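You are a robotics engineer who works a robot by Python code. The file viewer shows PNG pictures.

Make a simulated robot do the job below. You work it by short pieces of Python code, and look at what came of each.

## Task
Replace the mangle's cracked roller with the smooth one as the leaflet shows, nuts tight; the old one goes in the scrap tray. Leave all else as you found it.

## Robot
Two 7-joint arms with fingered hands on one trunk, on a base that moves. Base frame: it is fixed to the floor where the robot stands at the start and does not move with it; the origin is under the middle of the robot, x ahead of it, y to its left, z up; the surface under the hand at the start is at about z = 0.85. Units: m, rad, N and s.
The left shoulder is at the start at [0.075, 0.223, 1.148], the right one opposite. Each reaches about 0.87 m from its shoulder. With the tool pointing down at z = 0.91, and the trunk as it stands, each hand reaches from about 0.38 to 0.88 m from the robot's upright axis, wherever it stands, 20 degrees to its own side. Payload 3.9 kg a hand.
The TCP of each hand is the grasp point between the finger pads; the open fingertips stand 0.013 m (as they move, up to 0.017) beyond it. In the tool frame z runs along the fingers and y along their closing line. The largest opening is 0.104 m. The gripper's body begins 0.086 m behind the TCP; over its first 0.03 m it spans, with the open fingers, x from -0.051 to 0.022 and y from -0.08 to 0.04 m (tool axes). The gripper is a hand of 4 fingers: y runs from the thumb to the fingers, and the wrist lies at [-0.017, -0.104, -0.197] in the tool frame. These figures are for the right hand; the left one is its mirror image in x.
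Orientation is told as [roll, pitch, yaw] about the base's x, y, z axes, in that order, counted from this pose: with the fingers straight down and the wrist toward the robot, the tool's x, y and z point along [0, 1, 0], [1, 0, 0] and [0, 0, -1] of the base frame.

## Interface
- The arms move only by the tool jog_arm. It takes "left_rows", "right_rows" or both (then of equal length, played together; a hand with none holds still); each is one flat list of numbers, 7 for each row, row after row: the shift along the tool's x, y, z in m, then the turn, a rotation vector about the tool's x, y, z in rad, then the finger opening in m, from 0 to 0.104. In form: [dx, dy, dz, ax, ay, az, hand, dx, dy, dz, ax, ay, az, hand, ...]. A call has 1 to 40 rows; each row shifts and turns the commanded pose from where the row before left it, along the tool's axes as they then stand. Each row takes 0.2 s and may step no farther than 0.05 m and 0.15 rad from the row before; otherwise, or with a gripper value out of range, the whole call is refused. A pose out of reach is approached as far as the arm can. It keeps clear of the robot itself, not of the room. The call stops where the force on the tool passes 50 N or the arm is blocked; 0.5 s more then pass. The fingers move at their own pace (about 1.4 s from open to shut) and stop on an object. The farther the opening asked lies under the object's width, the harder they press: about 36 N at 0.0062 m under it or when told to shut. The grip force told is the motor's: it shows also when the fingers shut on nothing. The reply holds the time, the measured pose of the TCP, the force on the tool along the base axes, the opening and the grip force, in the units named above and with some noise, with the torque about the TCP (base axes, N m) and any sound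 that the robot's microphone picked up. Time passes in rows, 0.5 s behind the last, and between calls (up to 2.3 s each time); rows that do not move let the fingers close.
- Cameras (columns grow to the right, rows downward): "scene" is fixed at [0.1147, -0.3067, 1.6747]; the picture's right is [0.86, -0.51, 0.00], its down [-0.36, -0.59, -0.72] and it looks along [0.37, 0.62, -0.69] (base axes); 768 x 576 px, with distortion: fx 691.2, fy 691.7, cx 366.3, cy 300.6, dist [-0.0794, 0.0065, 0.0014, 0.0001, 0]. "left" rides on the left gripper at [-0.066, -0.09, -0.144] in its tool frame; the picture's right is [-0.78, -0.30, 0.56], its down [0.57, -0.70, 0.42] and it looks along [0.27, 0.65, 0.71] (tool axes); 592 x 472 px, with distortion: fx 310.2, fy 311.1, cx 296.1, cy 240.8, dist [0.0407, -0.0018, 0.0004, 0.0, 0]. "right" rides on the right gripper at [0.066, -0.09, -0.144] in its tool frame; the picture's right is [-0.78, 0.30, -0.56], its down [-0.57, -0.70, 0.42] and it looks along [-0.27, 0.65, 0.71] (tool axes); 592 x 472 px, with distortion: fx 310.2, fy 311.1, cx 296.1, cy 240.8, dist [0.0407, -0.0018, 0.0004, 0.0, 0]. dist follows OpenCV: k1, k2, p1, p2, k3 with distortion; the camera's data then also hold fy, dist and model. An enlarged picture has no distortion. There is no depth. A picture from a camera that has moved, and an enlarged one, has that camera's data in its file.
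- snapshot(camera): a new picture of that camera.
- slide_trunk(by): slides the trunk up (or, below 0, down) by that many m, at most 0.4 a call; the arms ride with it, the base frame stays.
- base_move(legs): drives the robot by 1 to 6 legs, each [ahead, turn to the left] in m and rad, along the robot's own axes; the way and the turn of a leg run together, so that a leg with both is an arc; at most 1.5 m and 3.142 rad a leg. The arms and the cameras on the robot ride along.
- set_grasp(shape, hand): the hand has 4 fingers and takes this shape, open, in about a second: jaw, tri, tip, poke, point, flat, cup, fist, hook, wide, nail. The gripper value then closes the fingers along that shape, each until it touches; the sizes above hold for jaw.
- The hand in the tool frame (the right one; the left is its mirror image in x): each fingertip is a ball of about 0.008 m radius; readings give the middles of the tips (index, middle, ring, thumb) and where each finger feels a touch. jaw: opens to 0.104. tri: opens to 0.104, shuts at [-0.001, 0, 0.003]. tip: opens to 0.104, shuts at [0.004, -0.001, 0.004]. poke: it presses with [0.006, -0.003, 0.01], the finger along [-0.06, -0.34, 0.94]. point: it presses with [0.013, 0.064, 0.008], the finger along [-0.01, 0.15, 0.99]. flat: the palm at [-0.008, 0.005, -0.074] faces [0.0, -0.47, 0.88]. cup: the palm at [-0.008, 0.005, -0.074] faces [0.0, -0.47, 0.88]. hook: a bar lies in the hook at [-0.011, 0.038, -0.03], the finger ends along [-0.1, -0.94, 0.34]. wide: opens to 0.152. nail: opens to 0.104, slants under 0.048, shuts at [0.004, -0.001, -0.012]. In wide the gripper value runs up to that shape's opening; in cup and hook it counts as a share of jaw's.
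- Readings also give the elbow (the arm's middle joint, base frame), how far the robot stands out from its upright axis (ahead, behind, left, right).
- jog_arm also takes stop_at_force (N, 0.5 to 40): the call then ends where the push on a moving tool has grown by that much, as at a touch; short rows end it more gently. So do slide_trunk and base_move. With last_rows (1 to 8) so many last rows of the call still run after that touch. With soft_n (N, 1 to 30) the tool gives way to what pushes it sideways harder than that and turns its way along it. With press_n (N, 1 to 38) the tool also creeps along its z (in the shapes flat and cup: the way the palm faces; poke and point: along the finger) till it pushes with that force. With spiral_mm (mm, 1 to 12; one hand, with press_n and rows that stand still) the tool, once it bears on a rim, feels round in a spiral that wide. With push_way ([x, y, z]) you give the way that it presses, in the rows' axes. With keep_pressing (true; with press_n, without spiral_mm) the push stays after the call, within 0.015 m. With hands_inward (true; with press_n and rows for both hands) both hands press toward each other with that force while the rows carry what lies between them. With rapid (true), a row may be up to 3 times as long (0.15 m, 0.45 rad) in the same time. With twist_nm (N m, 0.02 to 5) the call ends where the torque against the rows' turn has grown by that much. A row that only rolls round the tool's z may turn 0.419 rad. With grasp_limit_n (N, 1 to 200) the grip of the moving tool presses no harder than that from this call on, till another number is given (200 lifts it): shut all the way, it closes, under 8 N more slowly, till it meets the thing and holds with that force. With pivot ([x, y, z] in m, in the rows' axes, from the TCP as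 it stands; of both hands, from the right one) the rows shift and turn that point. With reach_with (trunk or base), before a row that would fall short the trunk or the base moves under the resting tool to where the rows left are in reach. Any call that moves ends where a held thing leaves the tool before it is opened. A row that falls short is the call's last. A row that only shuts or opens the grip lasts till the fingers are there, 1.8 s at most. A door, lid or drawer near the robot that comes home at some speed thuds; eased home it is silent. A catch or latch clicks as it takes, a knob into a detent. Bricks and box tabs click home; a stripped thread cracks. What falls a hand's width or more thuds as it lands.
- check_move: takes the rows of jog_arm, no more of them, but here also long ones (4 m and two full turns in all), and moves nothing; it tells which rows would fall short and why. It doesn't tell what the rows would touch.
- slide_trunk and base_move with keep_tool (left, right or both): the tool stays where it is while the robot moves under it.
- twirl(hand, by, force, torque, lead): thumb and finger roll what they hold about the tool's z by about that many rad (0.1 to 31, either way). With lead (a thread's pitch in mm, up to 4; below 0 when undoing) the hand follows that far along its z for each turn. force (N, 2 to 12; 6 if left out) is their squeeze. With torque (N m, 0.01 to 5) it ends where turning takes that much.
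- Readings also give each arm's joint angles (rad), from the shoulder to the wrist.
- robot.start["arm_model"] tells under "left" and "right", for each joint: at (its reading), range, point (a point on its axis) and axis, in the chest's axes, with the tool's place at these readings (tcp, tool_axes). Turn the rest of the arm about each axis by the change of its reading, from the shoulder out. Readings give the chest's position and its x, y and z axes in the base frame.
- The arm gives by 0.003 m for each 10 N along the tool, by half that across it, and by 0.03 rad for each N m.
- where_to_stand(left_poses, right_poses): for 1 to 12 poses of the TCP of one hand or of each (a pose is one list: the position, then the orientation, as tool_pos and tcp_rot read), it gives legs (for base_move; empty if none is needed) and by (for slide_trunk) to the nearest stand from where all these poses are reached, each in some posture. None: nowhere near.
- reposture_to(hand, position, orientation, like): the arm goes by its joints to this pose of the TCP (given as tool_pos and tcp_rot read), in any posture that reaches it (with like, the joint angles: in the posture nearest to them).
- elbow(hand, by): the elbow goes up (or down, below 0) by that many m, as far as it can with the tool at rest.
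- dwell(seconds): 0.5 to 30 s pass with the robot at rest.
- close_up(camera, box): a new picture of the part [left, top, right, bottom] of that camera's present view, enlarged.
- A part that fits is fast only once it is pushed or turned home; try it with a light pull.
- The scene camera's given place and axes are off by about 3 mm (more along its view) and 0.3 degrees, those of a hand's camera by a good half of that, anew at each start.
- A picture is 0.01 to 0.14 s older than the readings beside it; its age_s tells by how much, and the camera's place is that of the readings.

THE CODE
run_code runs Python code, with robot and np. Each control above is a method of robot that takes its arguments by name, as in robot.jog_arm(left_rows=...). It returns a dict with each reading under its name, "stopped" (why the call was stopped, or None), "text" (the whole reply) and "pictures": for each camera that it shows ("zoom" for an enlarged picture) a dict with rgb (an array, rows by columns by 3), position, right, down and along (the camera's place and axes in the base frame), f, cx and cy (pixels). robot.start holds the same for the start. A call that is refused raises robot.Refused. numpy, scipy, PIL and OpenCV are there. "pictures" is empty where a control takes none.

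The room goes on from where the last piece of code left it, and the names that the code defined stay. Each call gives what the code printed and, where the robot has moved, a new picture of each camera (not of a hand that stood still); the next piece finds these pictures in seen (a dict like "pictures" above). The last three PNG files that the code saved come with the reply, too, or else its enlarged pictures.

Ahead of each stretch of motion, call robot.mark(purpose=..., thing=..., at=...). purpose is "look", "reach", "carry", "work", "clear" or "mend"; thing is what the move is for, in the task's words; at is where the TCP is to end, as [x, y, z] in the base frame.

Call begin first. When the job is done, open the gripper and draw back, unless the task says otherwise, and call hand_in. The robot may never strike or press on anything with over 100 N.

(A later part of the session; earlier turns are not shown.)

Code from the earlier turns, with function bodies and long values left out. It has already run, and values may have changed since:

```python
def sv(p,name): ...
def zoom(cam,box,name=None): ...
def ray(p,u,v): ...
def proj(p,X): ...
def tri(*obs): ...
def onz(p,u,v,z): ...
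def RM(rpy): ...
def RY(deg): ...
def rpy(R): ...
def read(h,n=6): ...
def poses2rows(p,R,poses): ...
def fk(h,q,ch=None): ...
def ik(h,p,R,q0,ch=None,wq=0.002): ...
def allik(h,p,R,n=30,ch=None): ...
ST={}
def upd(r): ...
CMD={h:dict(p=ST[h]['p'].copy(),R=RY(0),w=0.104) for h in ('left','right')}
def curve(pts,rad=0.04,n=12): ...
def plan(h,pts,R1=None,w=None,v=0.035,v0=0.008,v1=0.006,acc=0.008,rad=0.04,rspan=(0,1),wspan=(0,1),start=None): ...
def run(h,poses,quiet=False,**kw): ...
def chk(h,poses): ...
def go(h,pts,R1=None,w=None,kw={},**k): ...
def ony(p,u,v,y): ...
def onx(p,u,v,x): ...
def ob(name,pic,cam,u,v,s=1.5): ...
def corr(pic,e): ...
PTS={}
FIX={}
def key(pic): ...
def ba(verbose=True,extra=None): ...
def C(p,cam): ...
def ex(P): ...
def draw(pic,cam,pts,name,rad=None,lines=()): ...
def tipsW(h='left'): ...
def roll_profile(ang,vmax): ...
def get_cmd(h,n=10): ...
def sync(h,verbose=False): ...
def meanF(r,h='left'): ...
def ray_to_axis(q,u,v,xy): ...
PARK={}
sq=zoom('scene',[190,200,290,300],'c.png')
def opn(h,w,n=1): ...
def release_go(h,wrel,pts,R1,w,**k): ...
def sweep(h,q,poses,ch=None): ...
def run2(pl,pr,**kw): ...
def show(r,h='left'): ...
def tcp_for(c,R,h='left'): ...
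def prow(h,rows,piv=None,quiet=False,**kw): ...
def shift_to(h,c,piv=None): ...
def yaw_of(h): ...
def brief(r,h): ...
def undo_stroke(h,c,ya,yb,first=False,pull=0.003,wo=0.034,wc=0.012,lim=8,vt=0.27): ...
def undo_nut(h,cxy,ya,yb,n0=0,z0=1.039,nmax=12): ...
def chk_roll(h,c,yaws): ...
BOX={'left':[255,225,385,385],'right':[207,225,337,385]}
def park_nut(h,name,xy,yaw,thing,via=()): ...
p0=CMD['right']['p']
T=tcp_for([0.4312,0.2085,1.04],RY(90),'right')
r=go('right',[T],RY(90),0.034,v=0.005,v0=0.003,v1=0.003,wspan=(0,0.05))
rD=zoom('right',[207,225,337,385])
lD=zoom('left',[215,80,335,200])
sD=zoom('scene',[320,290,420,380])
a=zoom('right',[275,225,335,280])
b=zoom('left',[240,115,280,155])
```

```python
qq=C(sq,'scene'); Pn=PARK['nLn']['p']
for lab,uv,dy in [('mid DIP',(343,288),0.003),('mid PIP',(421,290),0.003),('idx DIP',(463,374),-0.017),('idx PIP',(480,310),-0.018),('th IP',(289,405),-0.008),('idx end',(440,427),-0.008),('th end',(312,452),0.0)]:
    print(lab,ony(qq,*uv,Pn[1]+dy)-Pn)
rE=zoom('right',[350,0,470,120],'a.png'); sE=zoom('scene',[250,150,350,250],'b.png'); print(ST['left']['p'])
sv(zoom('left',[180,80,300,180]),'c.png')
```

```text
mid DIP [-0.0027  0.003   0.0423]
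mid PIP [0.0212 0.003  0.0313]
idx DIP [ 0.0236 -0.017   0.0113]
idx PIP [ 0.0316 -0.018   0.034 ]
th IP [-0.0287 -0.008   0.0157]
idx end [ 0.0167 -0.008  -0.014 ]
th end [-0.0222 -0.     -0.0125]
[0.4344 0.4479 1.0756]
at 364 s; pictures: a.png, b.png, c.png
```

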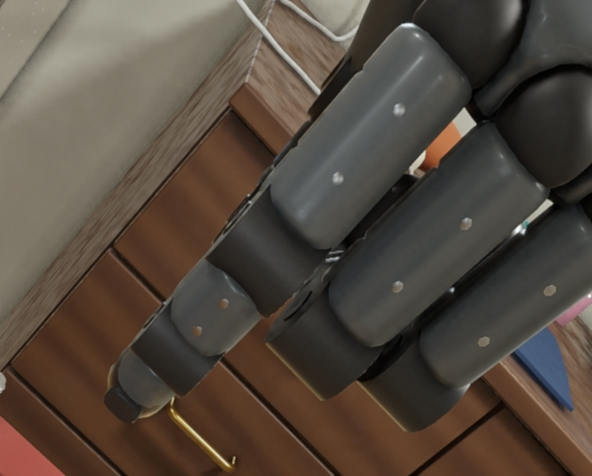

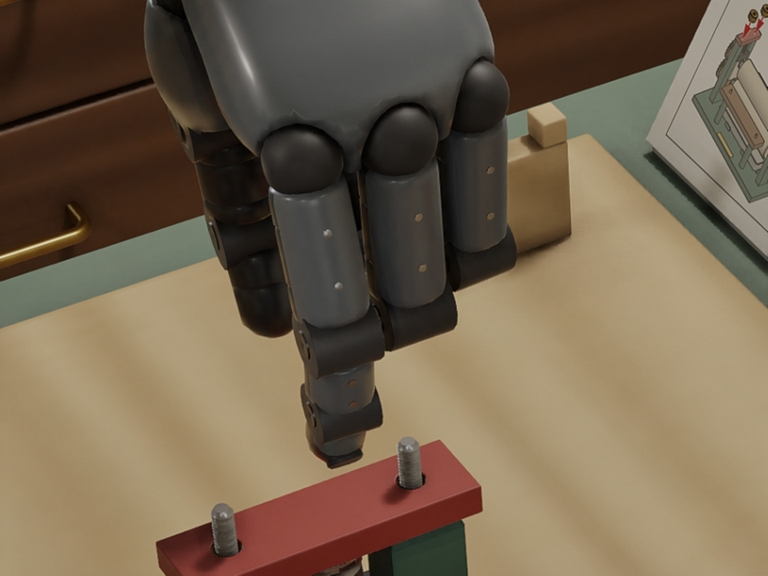

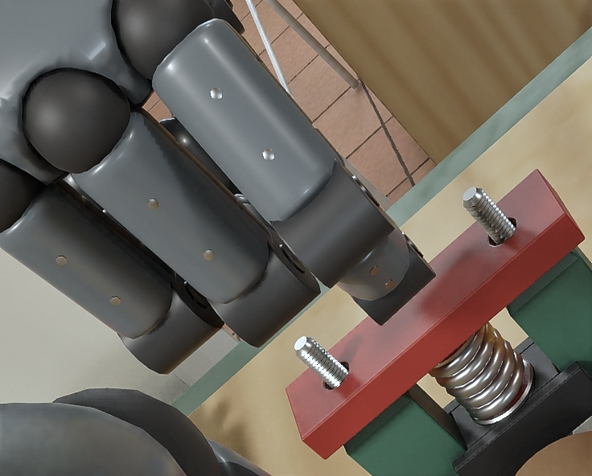

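```python
YB={'right':79.0,'left':-79.0}
T=tcp_for([0.4309,0.2087,1.0087],RY(YB['right']),'right')
r=go('right',[T+[0,0,0.012],T],RY(YB['right']),0.034,v=0.005,v0=0.003,v1=0.003,rspan=(0,0.6),kw=dict(stop_at_force=3)); print(ST['right']['tips'],tipsW('right'))
rD=zoom('right',[207,215,337,375]); draw(rD,'right',tipsW('right'),'a.png',0.008)
lD=zoom('left',[215,100,315,190]); draw(lD,'left',tipsW('right'),'b.png',0.008)
sD=zoom('scene',[320,300,420,390]); draw(sD,'scene',tipsW('right'),'c.png',0.008)
```

```text
right t 366.0 stop None | p [0.4359 0.2096 1.0097] rpy [ 0.2  0.1 79.2] w 0.0336 g 0.0 F [-0.9 -0.3 -1.1] T [ 0.02 -0.03  0.01]
    right joints allow a turn about the tool's z of: [1.745, -1.745]
    meas-cmd mm [0.8 0.4 1. ]
[[ 0.0089  0.0245 -0.0112]
 [-0.0115 -0.004  -0.0456]
 [-0.0301 -0.0067 -0.0538]
 [ 0.0004 -0.026  -0.0127]] [[0.4318 0.2353 1.0209]
 [0.4307 0.1841 1.0224]]
at 366 s; pictures: scene, right, a.png, b.png, c.png
```

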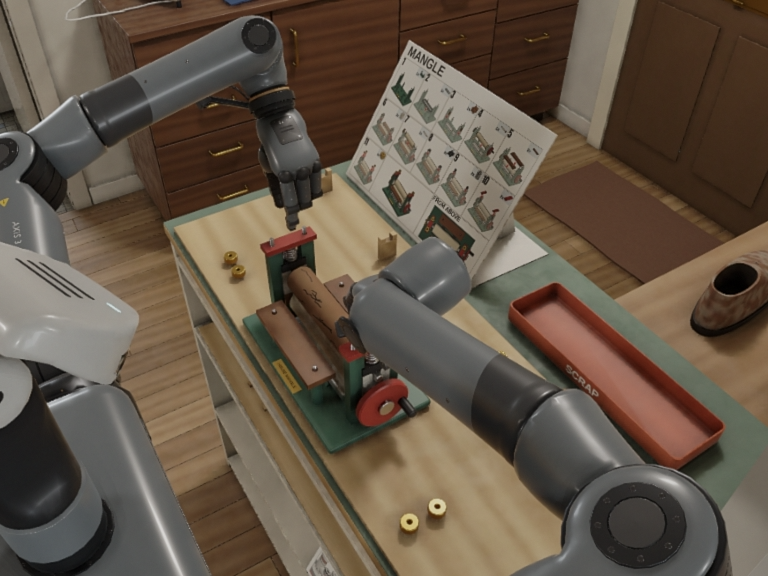

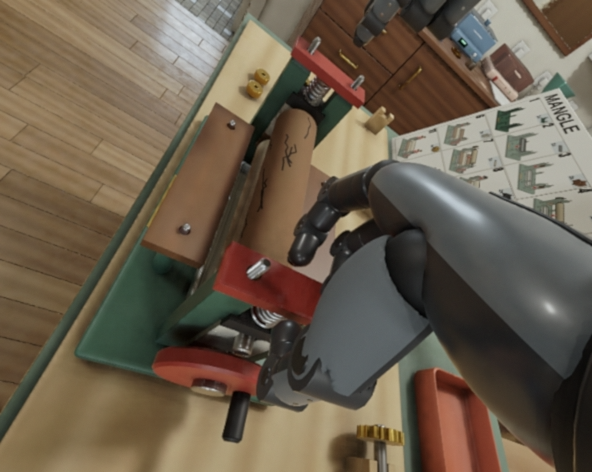

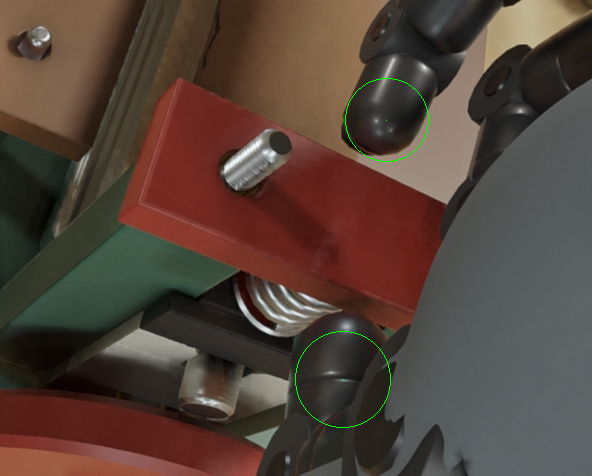

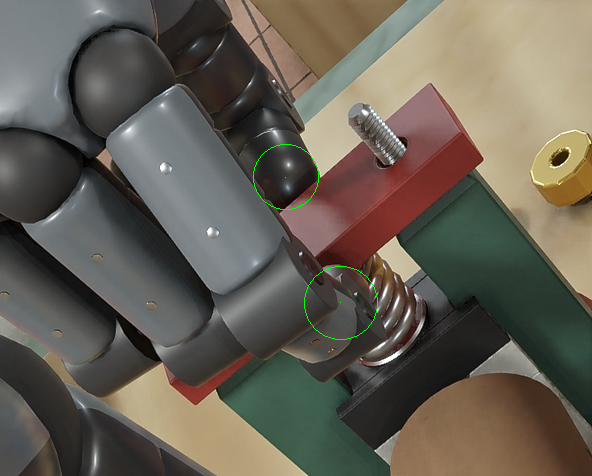

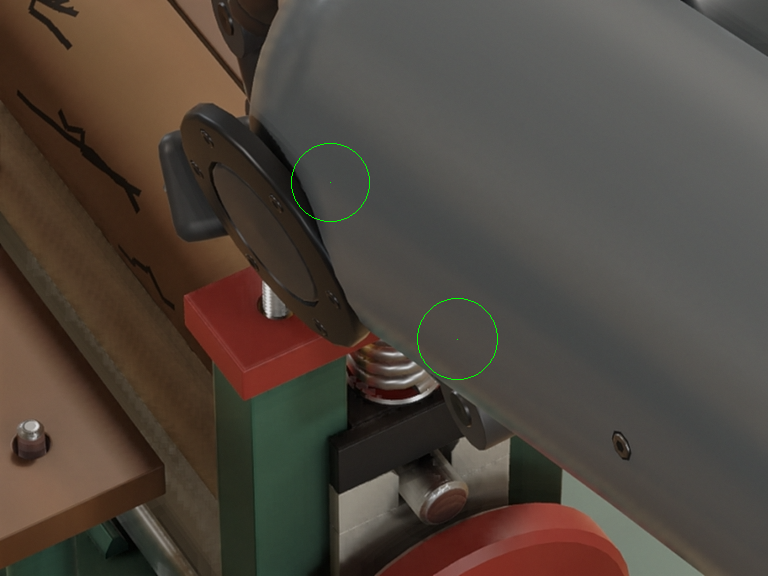

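```python
r=run('right',opn('right',0.008,3),grasp_limit_n=8); print(ST['right']['tips'],tipsW('right'))
tc=[ST['right']['p']+ST['right']['R']@np.array(t) for t in r['right_touch'] if t is not None]; print(np.array(tc))
GR={}
GR['barR']=dict(p=ST['right']['p'].copy(),R=ST['right']['R'].copy(),cmd=CMD['right']['p'].copy(),pic=zoom('right',[207,215,337,375],'a.png'))
lD=zoom('left',[215,100,315,190],'b.png')
```

```text
right t 367.7 stop None | p [0.4358 0.2095 1.0099] rpy [ 0.2  0.1 79.2] w 0.0176 g 7.7 F [-1.3 -0.8  0.1] T [-0.02  0.04  0.  ]
    right_mean force: [-0.05, -0.31, 0.4] | right_touch: [[0.007, 0.0099, -0.0111], -, -, [0.0017, -0.0142, -0.0127]] | right joints allow a turn about the tool's z of: [1.745, -1.745]
    meas-cmd mm [0.7 0.3 1.2]
[[ 0.0089  0.0147 -0.0112]
 [-0.0112 -0.0027 -0.0541]
 [-0.0305 -0.0069 -0.0612]
 [ 0.0008 -0.0204 -0.0132]] [[0.4298 0.2256 1.0211]
 [0.4313 0.1896 1.0231]]
[[0.4308 0.2205 1.021 ]
 [0.4315 0.1959 1.0226]]
at 368 s; pictures: scene, right, a.png, b.png
```

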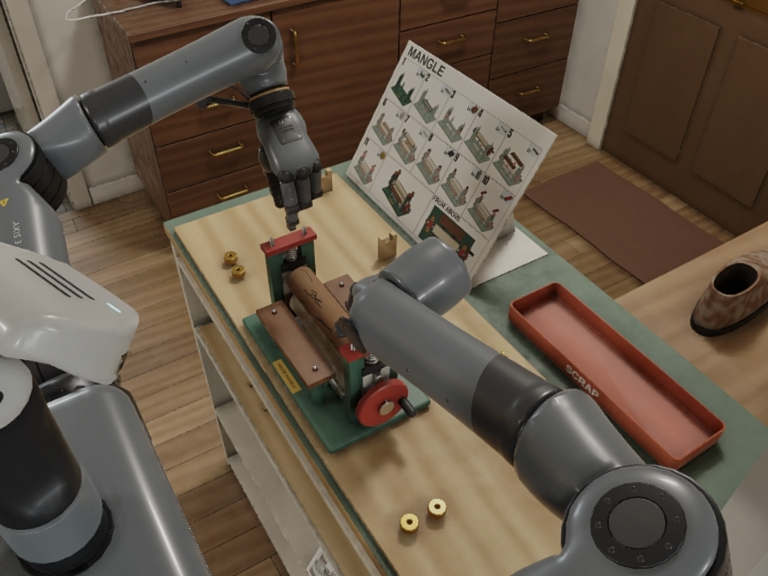

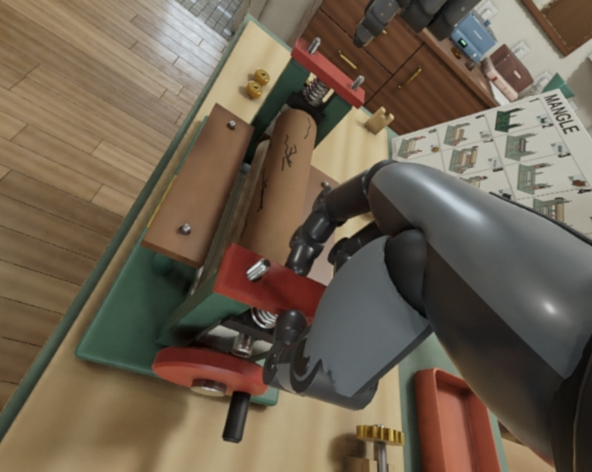

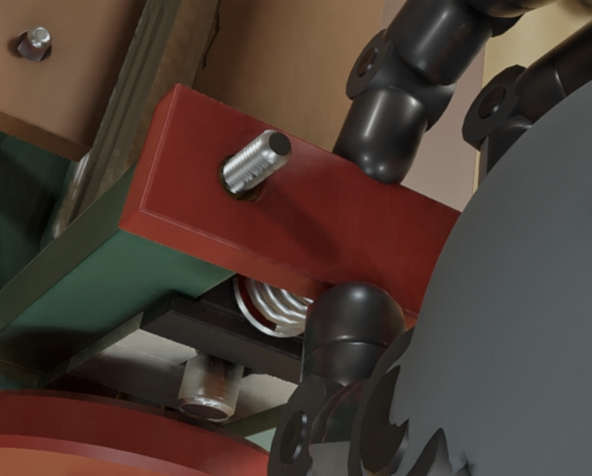

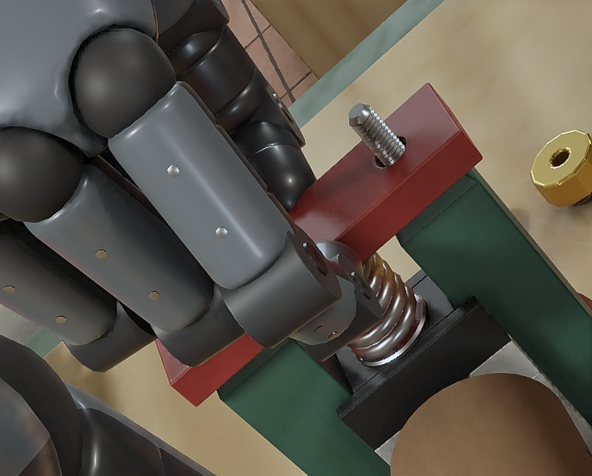

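```python
robot.mark(purpose='carry',thing='red bar at the crank end',at=[0.51,0.035,0.857])
p0=CMD['right']['p']
r=go('right',[p0+[0,0,0.032]],v=0.005,v0=0.002,v1=0.005,kw=dict(stop_at_force=6))
rE=zoom('right',[207,215,337,375],'a.png'); lE=zoom('left',[215,90,315,180],'b.png')
```

```text
right t 369.6 stop None | p [0.436  0.2111 1.041 ] rpy [ 0.2  0.1 79.2] w 0.0178 g 7.7 F [-0.4  0.2 -1.8] T [-0.02 -0.03  0.02]
    right_touch: [[0.0074, 0.0101, -0.0111], -, -, [0.0021, -0.0141, -0.0124]] | right joints allow a turn about the tool's z of: [1.571, -1.745]
    meas-cmd mm [0.9 1.9 0.3]
at 370 s; pictures: scene, right, a.png, b.png
```

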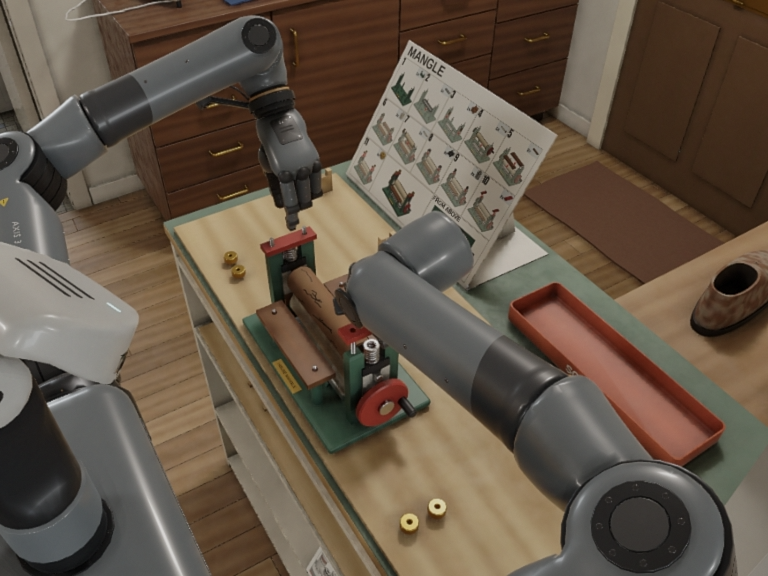

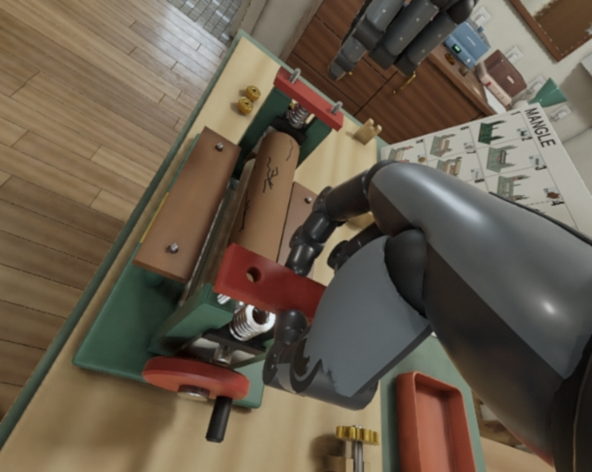

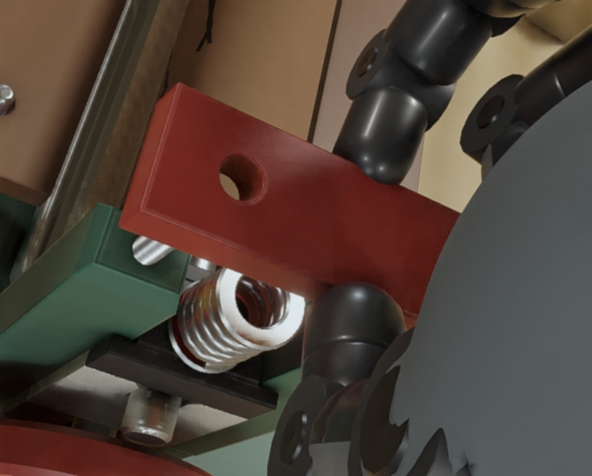

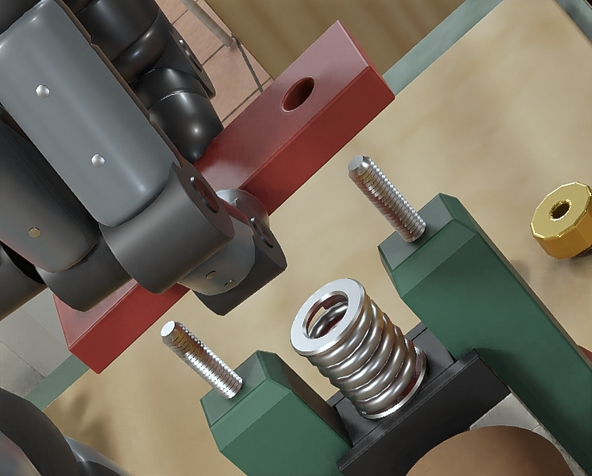

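```python
def park(h,name,xy,ztouch,R1,zup,box=None,rspan=(0,0.6),via=()):
    p0=CMD[h]['p']
    r=go(h,[[p0[0],p0[1],zup],*via,[xy[0],xy[1],zup],[xy[0],xy[1],ztouch+0.007]],R1,v0=0.005,v1=0.004,rad=[0.015]+[0.06]*(1+len(via)),rspan=rspan)
    if r['stopped']: return r
    r=go(h,[[xy[0],xy[1],ztouch-0.005]],v=0.002,v0=0.002,v1=0.002,kw=dict(stop_at_force=2))
    sync(h,True)
    PARK[name]=dict(p=ST[h]['p'].copy(),cmd=CMD[h]['p'].copy(),R=CMD[h]['R'].copy(),pic=zoom(h,box or BOX[h],'a.png'))
    return r
r=park('right','barR',[0.51,0.035],0.856,None,1.06,box=[207,215,337,375])
zoom('scene',[400,430,540,535],'b.png')
```

```text
right t 373.0 stop None | p [0.5097 0.0354 0.8642] rpy [ 0.2  0.1 79.2] w 0.0178 g 8.0 F [ 0.5  0.4 -0.7] T [-0.02  0.02  0.02]
    right_touch: [[0.0071, 0.0099, -0.0109], -, -, [0.0022, -0.014, -0.0131]] | right joints allow a turn about the tool's z of: [0.0, -2.967]
    meas-cmd mm [-0.3  0.4  1.2]
right t 374.8 stop stopped in row 6 (right hand): the force on the tool changed by as much as was asked; the commanded pose now lies on the row's line, as far along as the tool got | p [0.5102 0.0349 0.8559] rpy [ 0.2  0.1 79.2] w 0.0181 g 7.8 F [-0.3 -0.1 -1.3] T [ 0.01  0.01 -0.01]
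    right_touch: [[0.0064, 0.0102, -0.0108], -, -, [0.0024, -0.0143, -0.0133]] | right joints allow a turn about the tool's z of: [0.0, -2.967]
    meas-cmd mm [0. 0. 0.]
cmd [0.5102 0.0349 0.8562] [-0.01  0.01 78.99] rms 0.00024
at 375 s; pictures: scene, right, a.png, b.png
```

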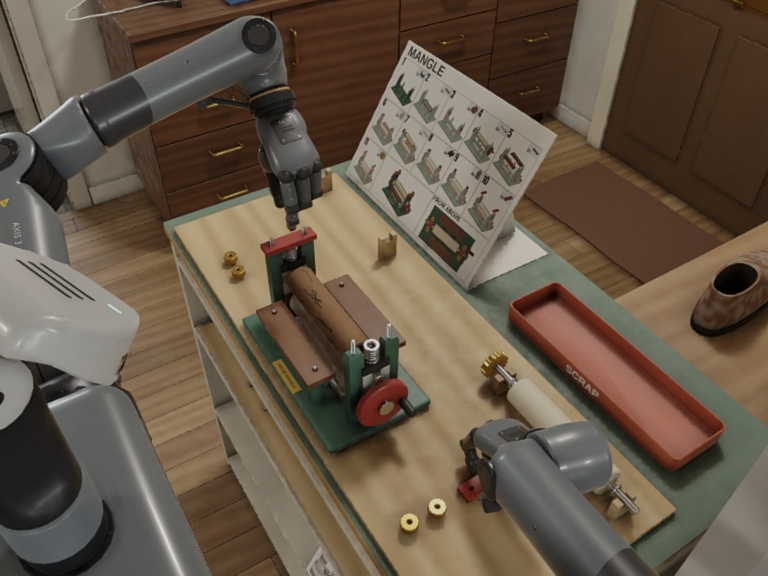

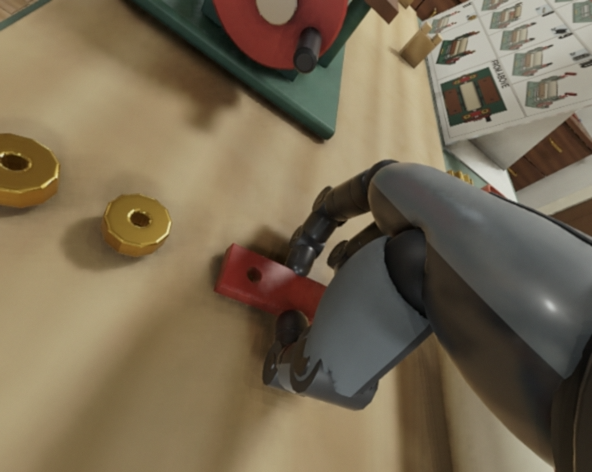

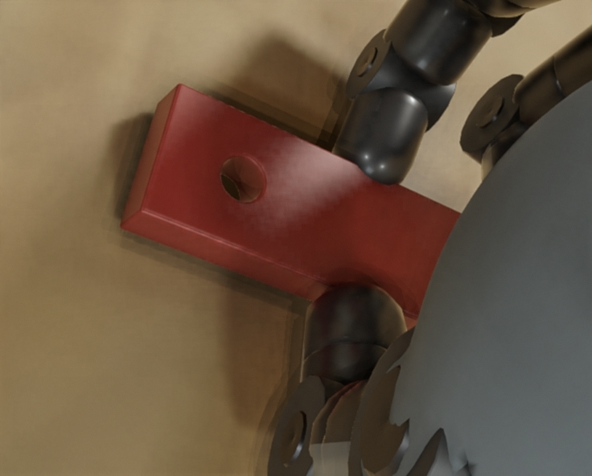

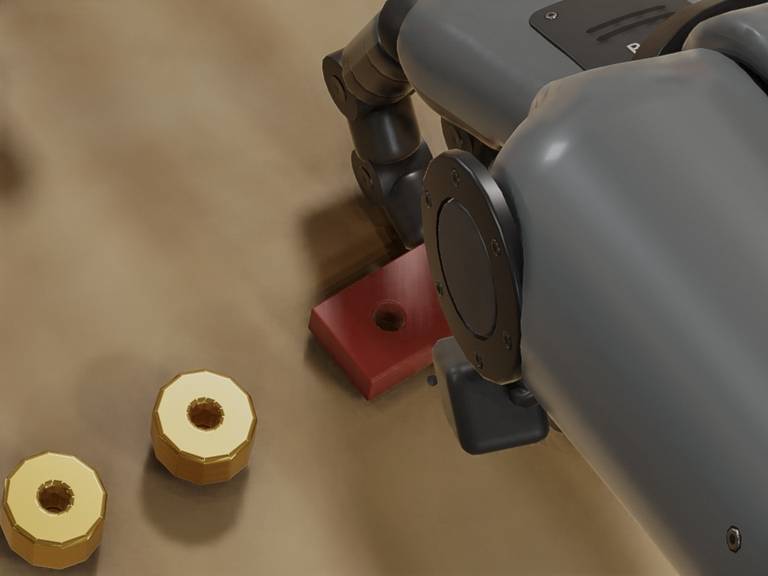

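```python
sRsp=zoom('scene',[335,315,415,395],'b.png'); lRsp=zoom('left',[235,115,315,190],'c.png')
T=tcp_for([0.4312,0.2085,1.07],RY(79),'right')
robot.mark(purpose='reach',thing='spring at the crank end',at=[float(T[0]),float(T[1]),1.012])
p0=CMD['right']['p']
r=release_go('right',0.031,[[p0[0],p0[1],1.085],[T[0],T[1]-0.02,1.085],T],RY(79),0.033,v0=0.005,v1=0.004,rad=[0.07,0.02])
robot.mark(purpose='reach',thing='red bar at the gear end',at=[0.435,0.448,1.009])
r=upd(robot.set_grasp(shape='nail',hand='left')); sync('left',True); CMD['left']['w']=0.104
T=tcp_for([0.4309,0.4489,1.0087],RY(-79),'left')
r=go('left',[T+[0,0,0.035]],RY(-79),0.034,v=0.005,v0=0.003,v1=0.004,wspan=(0,0.05))
r=go('left',[T],RY(-79),0.034,v=0.005,v0=0.004,v1=0.003,kw=dict(stop_at_force=3)); print(ST['left']['tips'],tipsW('left'))
lD=zoom('left',[255,215,385,375]); draw(lD,'left',tipsW('left'),'a.png',0.008)
```

```text
right t 379.2 stop None | p [0.4357 0.2103 1.0689] rpy [ 0.2  0.2 79.2] w 0.0312 g 0.0 F [-0.2  0.2 -0.1] T [-0.01  0.    0.03]
    right joints allow a turn about the tool's z of: [1.571, -1.571]
    meas-cmd mm [ 0.3  1.3 -1.1]
cmd [0.4349 0.4474 1.0751] [  0.08   0.14 -89.83] rms 0.00025
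left t 382.6 stop None | p [0.4359 0.4476 1.0424] rpy [ -0.2   0.1 -79. ] w 0.0341 g 0.0 F [0.7 0.7 0.2] T [ 0.02  0.02 -0.01]
    left joints allow a turn about the tool's z of: [0.698, -4.014]
    meas-cmd mm [ 0.8 -0.8 -1.3]
left t 384.5 stop None | p [0.4344 0.4478 1.009 ] rpy [ -0.1   0.1 -79. ] w 0.0347 g 0.0 F [ 0.1 -0.6  0.9] T [ 0.02 -0.01  0.01]
    left joints allow a turn about the tool's z of: [0.873, -4.014]
    meas-cmd mm [-0.7 -0.6  0.3]
[[-0.0085  0.0241 -0.0121]
 [ 0.0114 -0.0028 -0.0452]
 [ 0.0299 -0.007  -0.0537]
 [-0.0013 -0.0253 -0.0124]] [[0.4307 0.4225 1.0211]
 [0.4283 0.4724 1.0215]]
at 385 s; pictures: scene, right, left, b.png, c.png, a.png
```

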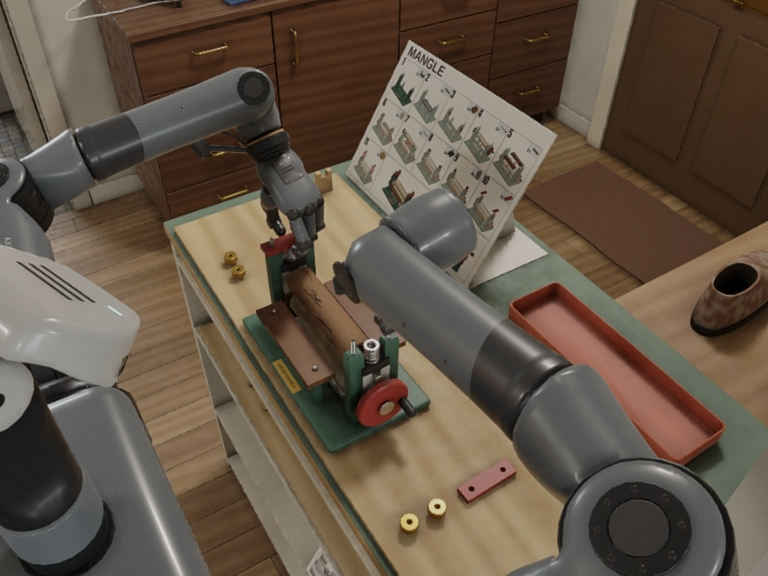

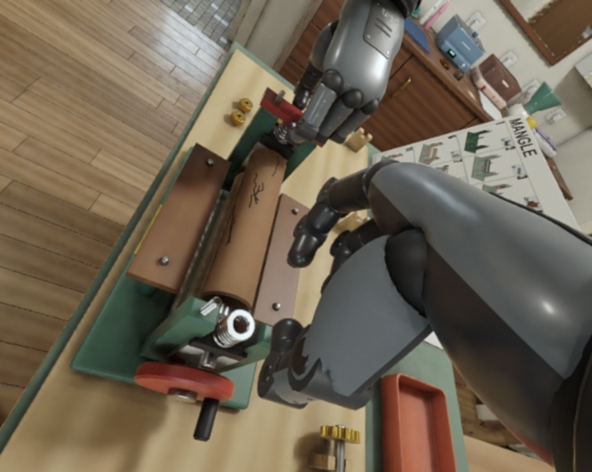

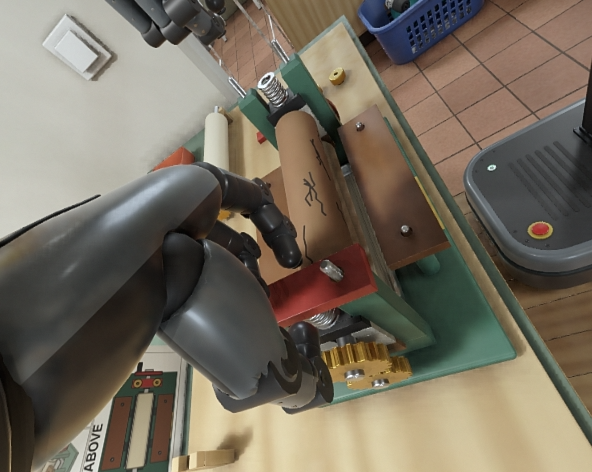

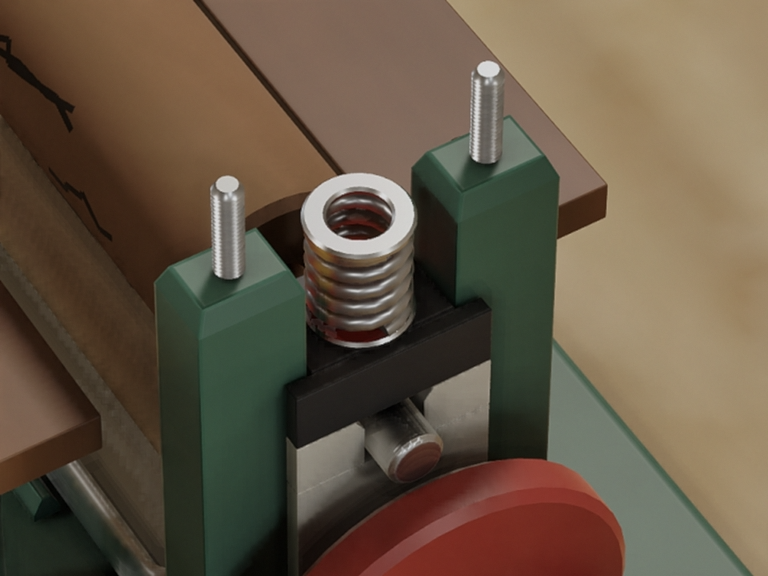

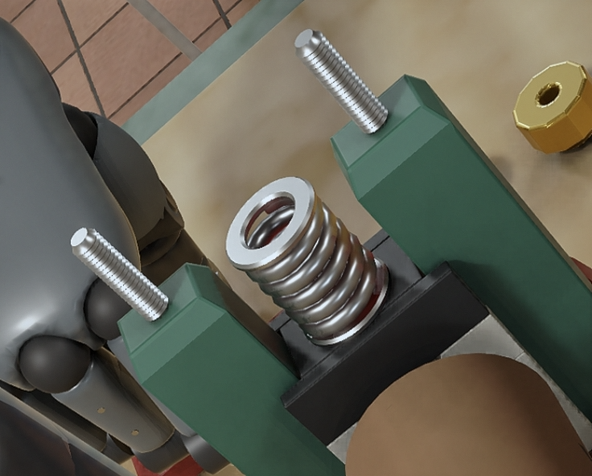

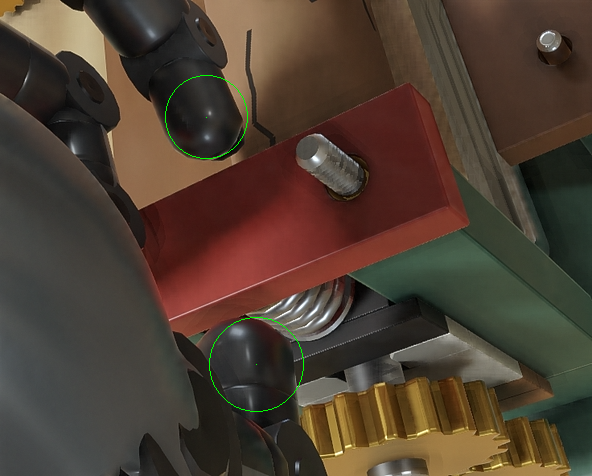

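```python
def touchW(r,h): return np.array([ST[h]['p']+ST[h]['R']@np.array(t) for t in (r.get(h+'_touch') or []) if t is not None])
T=CMD['left']['p']+[0.0008,0.0005,0]
r=run('left',[(T,CMD['left']['R'],0.030)]+[(T,CMD['left']['R'],0.008)]*3,grasp_limit_n=8); print(touchW(r,'left'))
GR['barL']=dict(p=ST['left']['p'].copy(),R=ST['left']['R'].copy(),cmd=CMD['left']['p'].copy(),pic=zoom('left',[255,215,385,375],'a.png'))
assert len(touchW(r,'left'))==2
robot.mark(purpose='carry',thing='red bar at the gear end',at=[0.485,0.615,0.857])
p0=CMD['left']['p']
r=go('left',[p0+[0,0,0.032]],v=0.005,v0=0.002,v1=0.005,kw=dict(stop_at_force=6))
lE=zoom('left',[255,215,385,375],'b.png'); zoom('scene',[245,190,345,290],'c.png')
```

```text
left t 386.6 stop None | p [0.4356 0.4504 1.0105] rpy [ -0.1   0.1 -79. ] w 0.0212 g 7.5 F [ 0.6 -0.1  0.1] T [0.03 0.01 0.  ]
    left_mean force: [-0.45, -0.21, 0.64] | left_touch: [[-0.0061, 0.0111, -0.0097], -, -, [-0.0016, -0.0122, -0.0134]] | left joints allow a turn about the tool's z of: [0.873, -4.014]
    meas-cmd mm [-0.3  1.5  1.8]
[[0.4318 0.4383 1.0202]
 [0.4317 0.462  1.0239]]
left t 388.4 stop None | p [0.4351 0.4487 1.0403] rpy [ -0.1   0.1 -79. ] w 0.0207 g 7.6 F [ 0.3  0.  -0.7] T [-0.01  0.02  0.02]
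    left_touch: [[-0.0069, 0.0112, -0.0107], -, -, [-0.002, -0.0122, -0.0125]] | left joints allow a turn about the tool's z of: [0.698, -4.014]
    meas-cmd mm [-0.8 -0.2 -0.4]
at 388 s; pictures: scene, left, a.png, b.png, c.png
```

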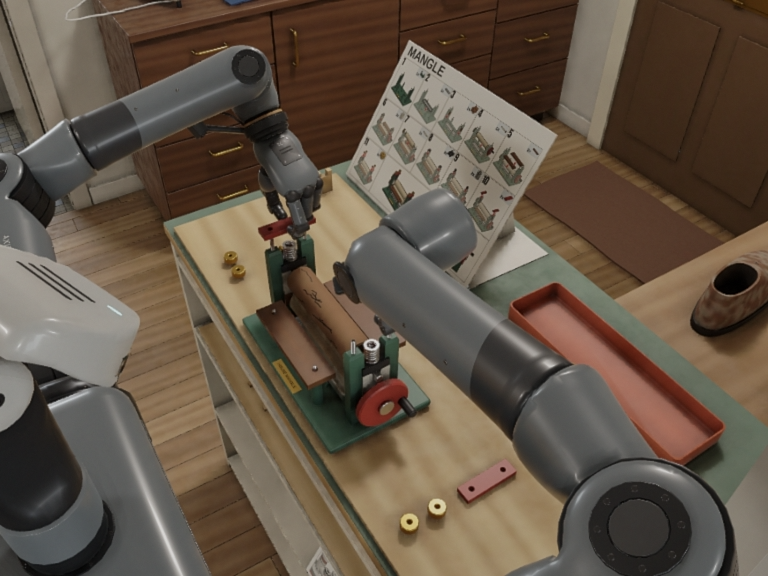

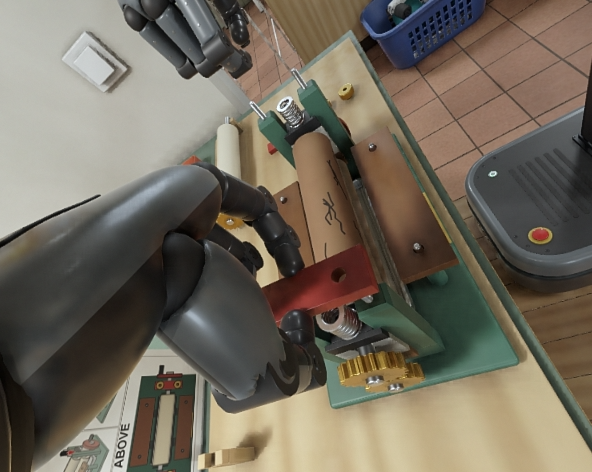

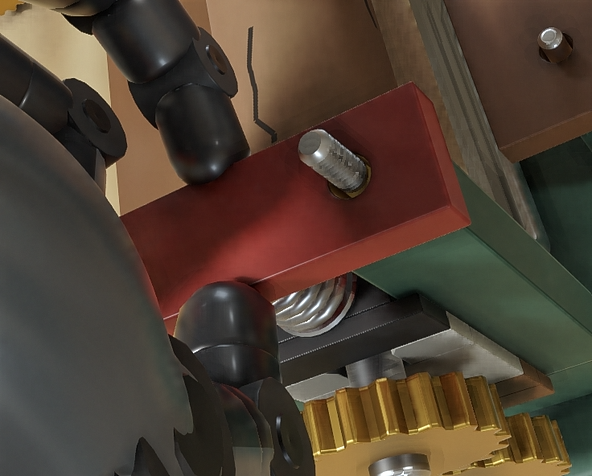

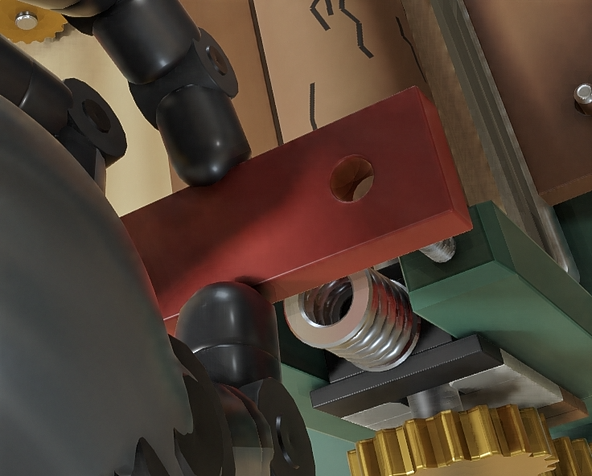

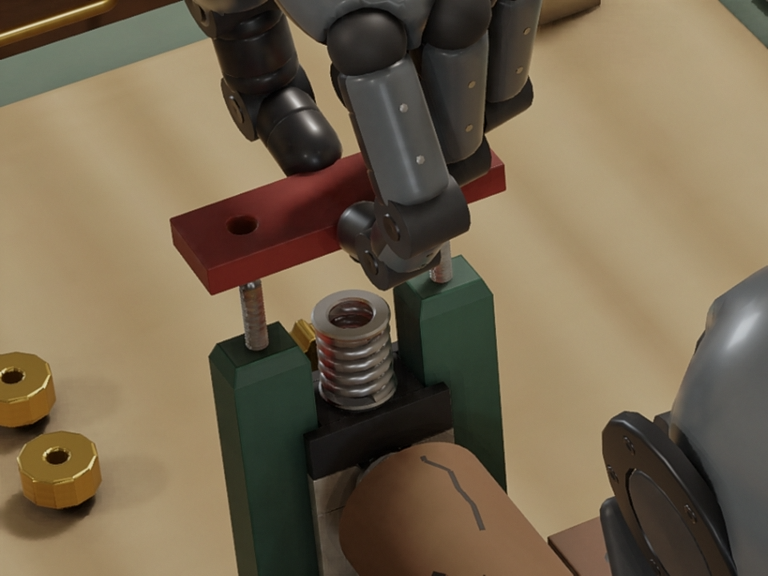

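```python
r=park('left','barL',[0.485,0.61],0.856,RY(-20),1.06,box=[255,215,385,375],rspan=(0.12,0.7))
zoom('scene',[210,190,330,280],'b.png')
ob('sRn',sRsp,'scene',227,184,2);ob('sRn',lRsp,'left',305,39,2);ob('sRf',sRsp,'scene',488,68,2);ob('sRf',lRsp,'left',80,237,2)
ob('spR',sRsp,'scene',358,213,2);ob('spR',lRsp,'left',269,222,2)
ob('capRin',lRsp,'left',445,261,3); FIX['capRin']=(np.array([0.41,0.2235,0.993]),np.array([0.01,0.0005,0.01]))
FIX['nRn']=(np.array([0.4043,0.2086,1.04]),np.array([0.0003,0.0004,0.003])); FIX['nRf']=(np.array([0.4583,0.2085,1.04]),np.array([0.0003,0.0004,0.003]))
ba(False,extra=ex)
for n in ('sRn','sRf','spR','capRin','nRn','nRf','nLn','nLf','bRin'): print(n,PTS[n])
q=C(sRsp,'scene'); print([onz(q,*uv,PTS['spR'][2]) for uv in [(301,213),(416,213)]], ray_to_axis(q,360,308,PTS['spR'][:2]))
print('cap',[ony(q,*uv,0.1935) for uv in [(296,398),(297,447),(491,307),(491,359)]])
```

```text
left t 392.0 stop None | p [0.4857 0.6093 0.863 ] rpy [ -0.3   0.1 -19.8] w 0.0206 g 8.2 F [-0.3 -0.8 -1.4] T [ 0.02  0.   -0.01]
    left_touch: [[-0.0071, 0.011, -0.0106], -, -, [-0.0019, -0.0128, -0.0129]] | left joints allow a turn about the tool's z of: [1.047, -0.349]
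    meas-cmd mm [ 0.7 -0.7  0. ]
left t 393.8 stop stopped in row 7 (left hand): the force on the tool changed by as much as was asked; the commanded pose now lies on the row's line, as far along as the tool got | p [0.4855 0.6102 0.8552] rpy [ -0.3   0.1 -19.8] w 0.0206 g 8.0 F [ 0.5  0.4 -1.5] T [0.01 0.02 0.01]
    left_touch: [[-0.0056, 0.0111, -0.0098], -, -, [-0.0015, -0.0125, -0.0133]] | left joints allow a turn about the tool's z of: [1.047, -0.349]
    meas-cmd mm [0. 0. 0.]
cmd [0.485  0.6096 0.8558] [ -0.    -0.02 -20.01] rms 0.00025
sRn [0.4046 0.2089 1.0365]
sRf [0.4587 0.2091 1.0368]
spR [0.4317 0.2092 1.0136]
capRin [0.4105 0.2235 0.9918]
nRn [0.4043 0.2087 1.0397]
nRf [0.4583 0.2087 1.0398]
nLn [0.4042 0.4489 1.0398]
nLf [0.4579 0.4491 1.0398]
bRin [0.3895 0.2203 1.0228]
[array([0.4227, 0.2144, 1.0136]), array([0.4405, 0.2037, 1.0136])] [0.432  0.209  0.9877]
cap [array([0.4091, 0.1935, 0.9917]), array([0.4093, 0.1935, 0.9779]), array([0.4506, 0.1935, 0.9921]), array([0.451 , 0.1935, 0.9774])]
at 394 s; pictures: scene, left, a.png, b.png
```

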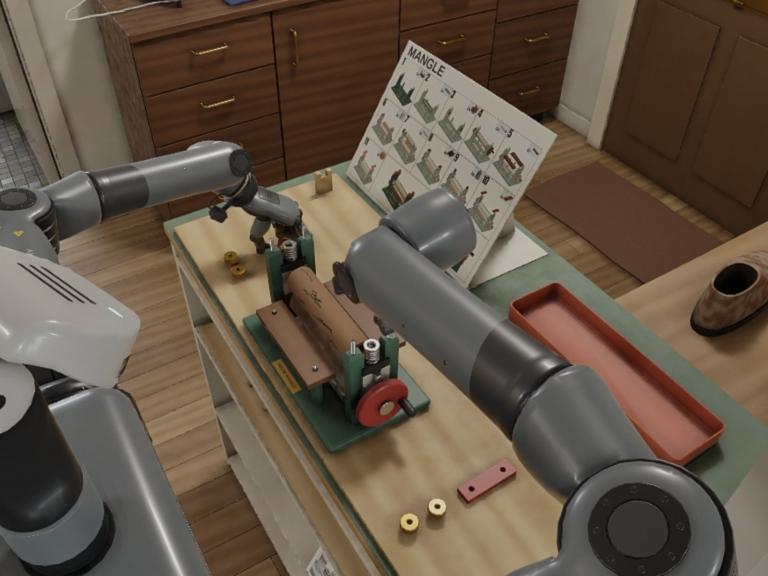

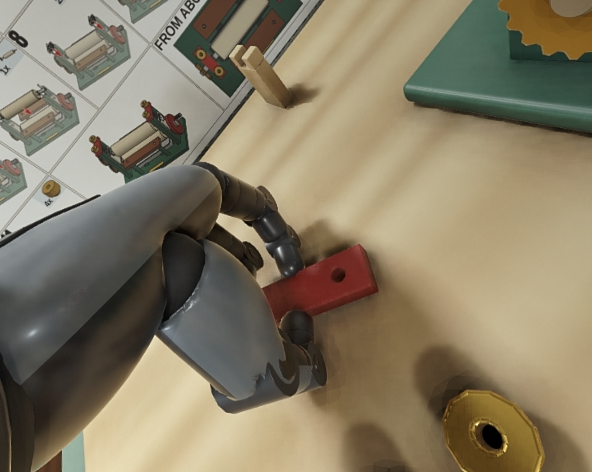

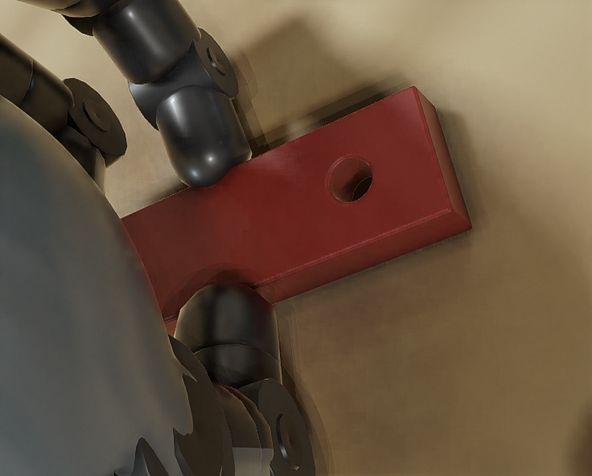

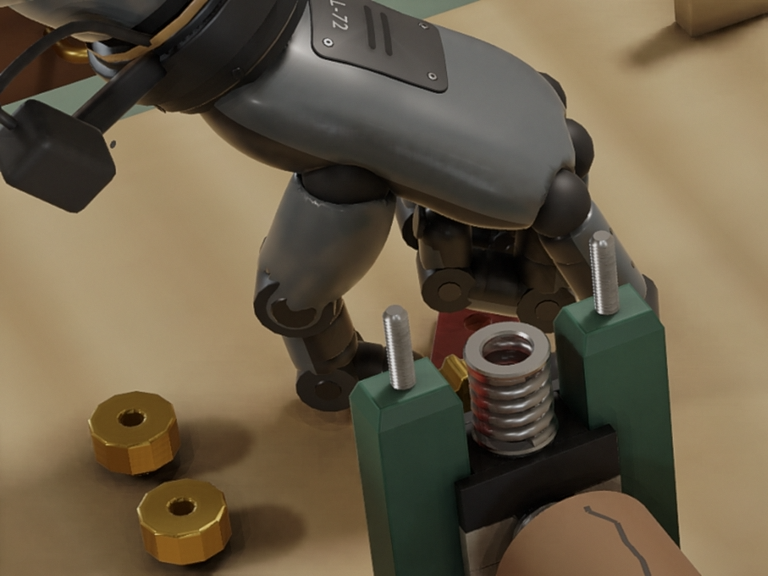

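```python
CE={'left':np.array([0.4311,0.4490]),'right':np.array([0.4313,0.2086])}
T=tcp_for([*CE['left'],1.07],RY(-79),'left')
robot.mark(purpose='reach',thing='the two springs',at=[float(T[0]),float(T[1]),1.01])
p0=CMD['left']['p']
r=release_go('left',0.031,[[p0[0],p0[1],1.085],[T[0],T[1]+0.02,1.085],T],RY(-79),0.033,v0=0.005,v1=0.004,rad=[0.07,0.02],rspan=(0.3,0.9))
for h in ('left','right'):
    r=upd(robot.set_grasp(shape='tip',hand=h)); CMD[h]['w']=0.104
for h in ('left','right'): sync(h,True)
lS=zoom('left',[295,275,405,385],'a.png'); rS2=zoom('right',[180,270,290,380],'b.png'); sS=zoom('scene',[255,215,335,295],'c.png')
print(proj(C(lS,'left'),[*CE['left'],1.0136]),proj(C(rS2,'right'),[*CE['right'],1.0136]),proj(C(sS,'scene'),[*CE['left'],1.0136]))
```

```text
left t 398.5 stop None | p [0.4348 0.4486 1.0681] rpy [  0.1  -0.3 -78.8] w 0.0327 g 0.1 F [ 0.2 -0.1 -0.1] T [0.01 0.01 0.01]
    left joints allow a turn about the tool's z of: [0.524, -4.189]
    meas-cmd mm [-0.5  0.1 -1.9]
cmd [0.4351 0.4487 1.0698] [  0.01  -0.03 -79.03] rms 0.00025
cmd [0.4348 0.2095 1.0696] [ 0.17  0.06 79.19] rms 0.00028
[[299.5577 210.3855]] [[316.2049 249.9901]] [[342.7956 213.0201]]
at 402 s; pictures: scene, right, left, a.png, b.png, c.png
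```

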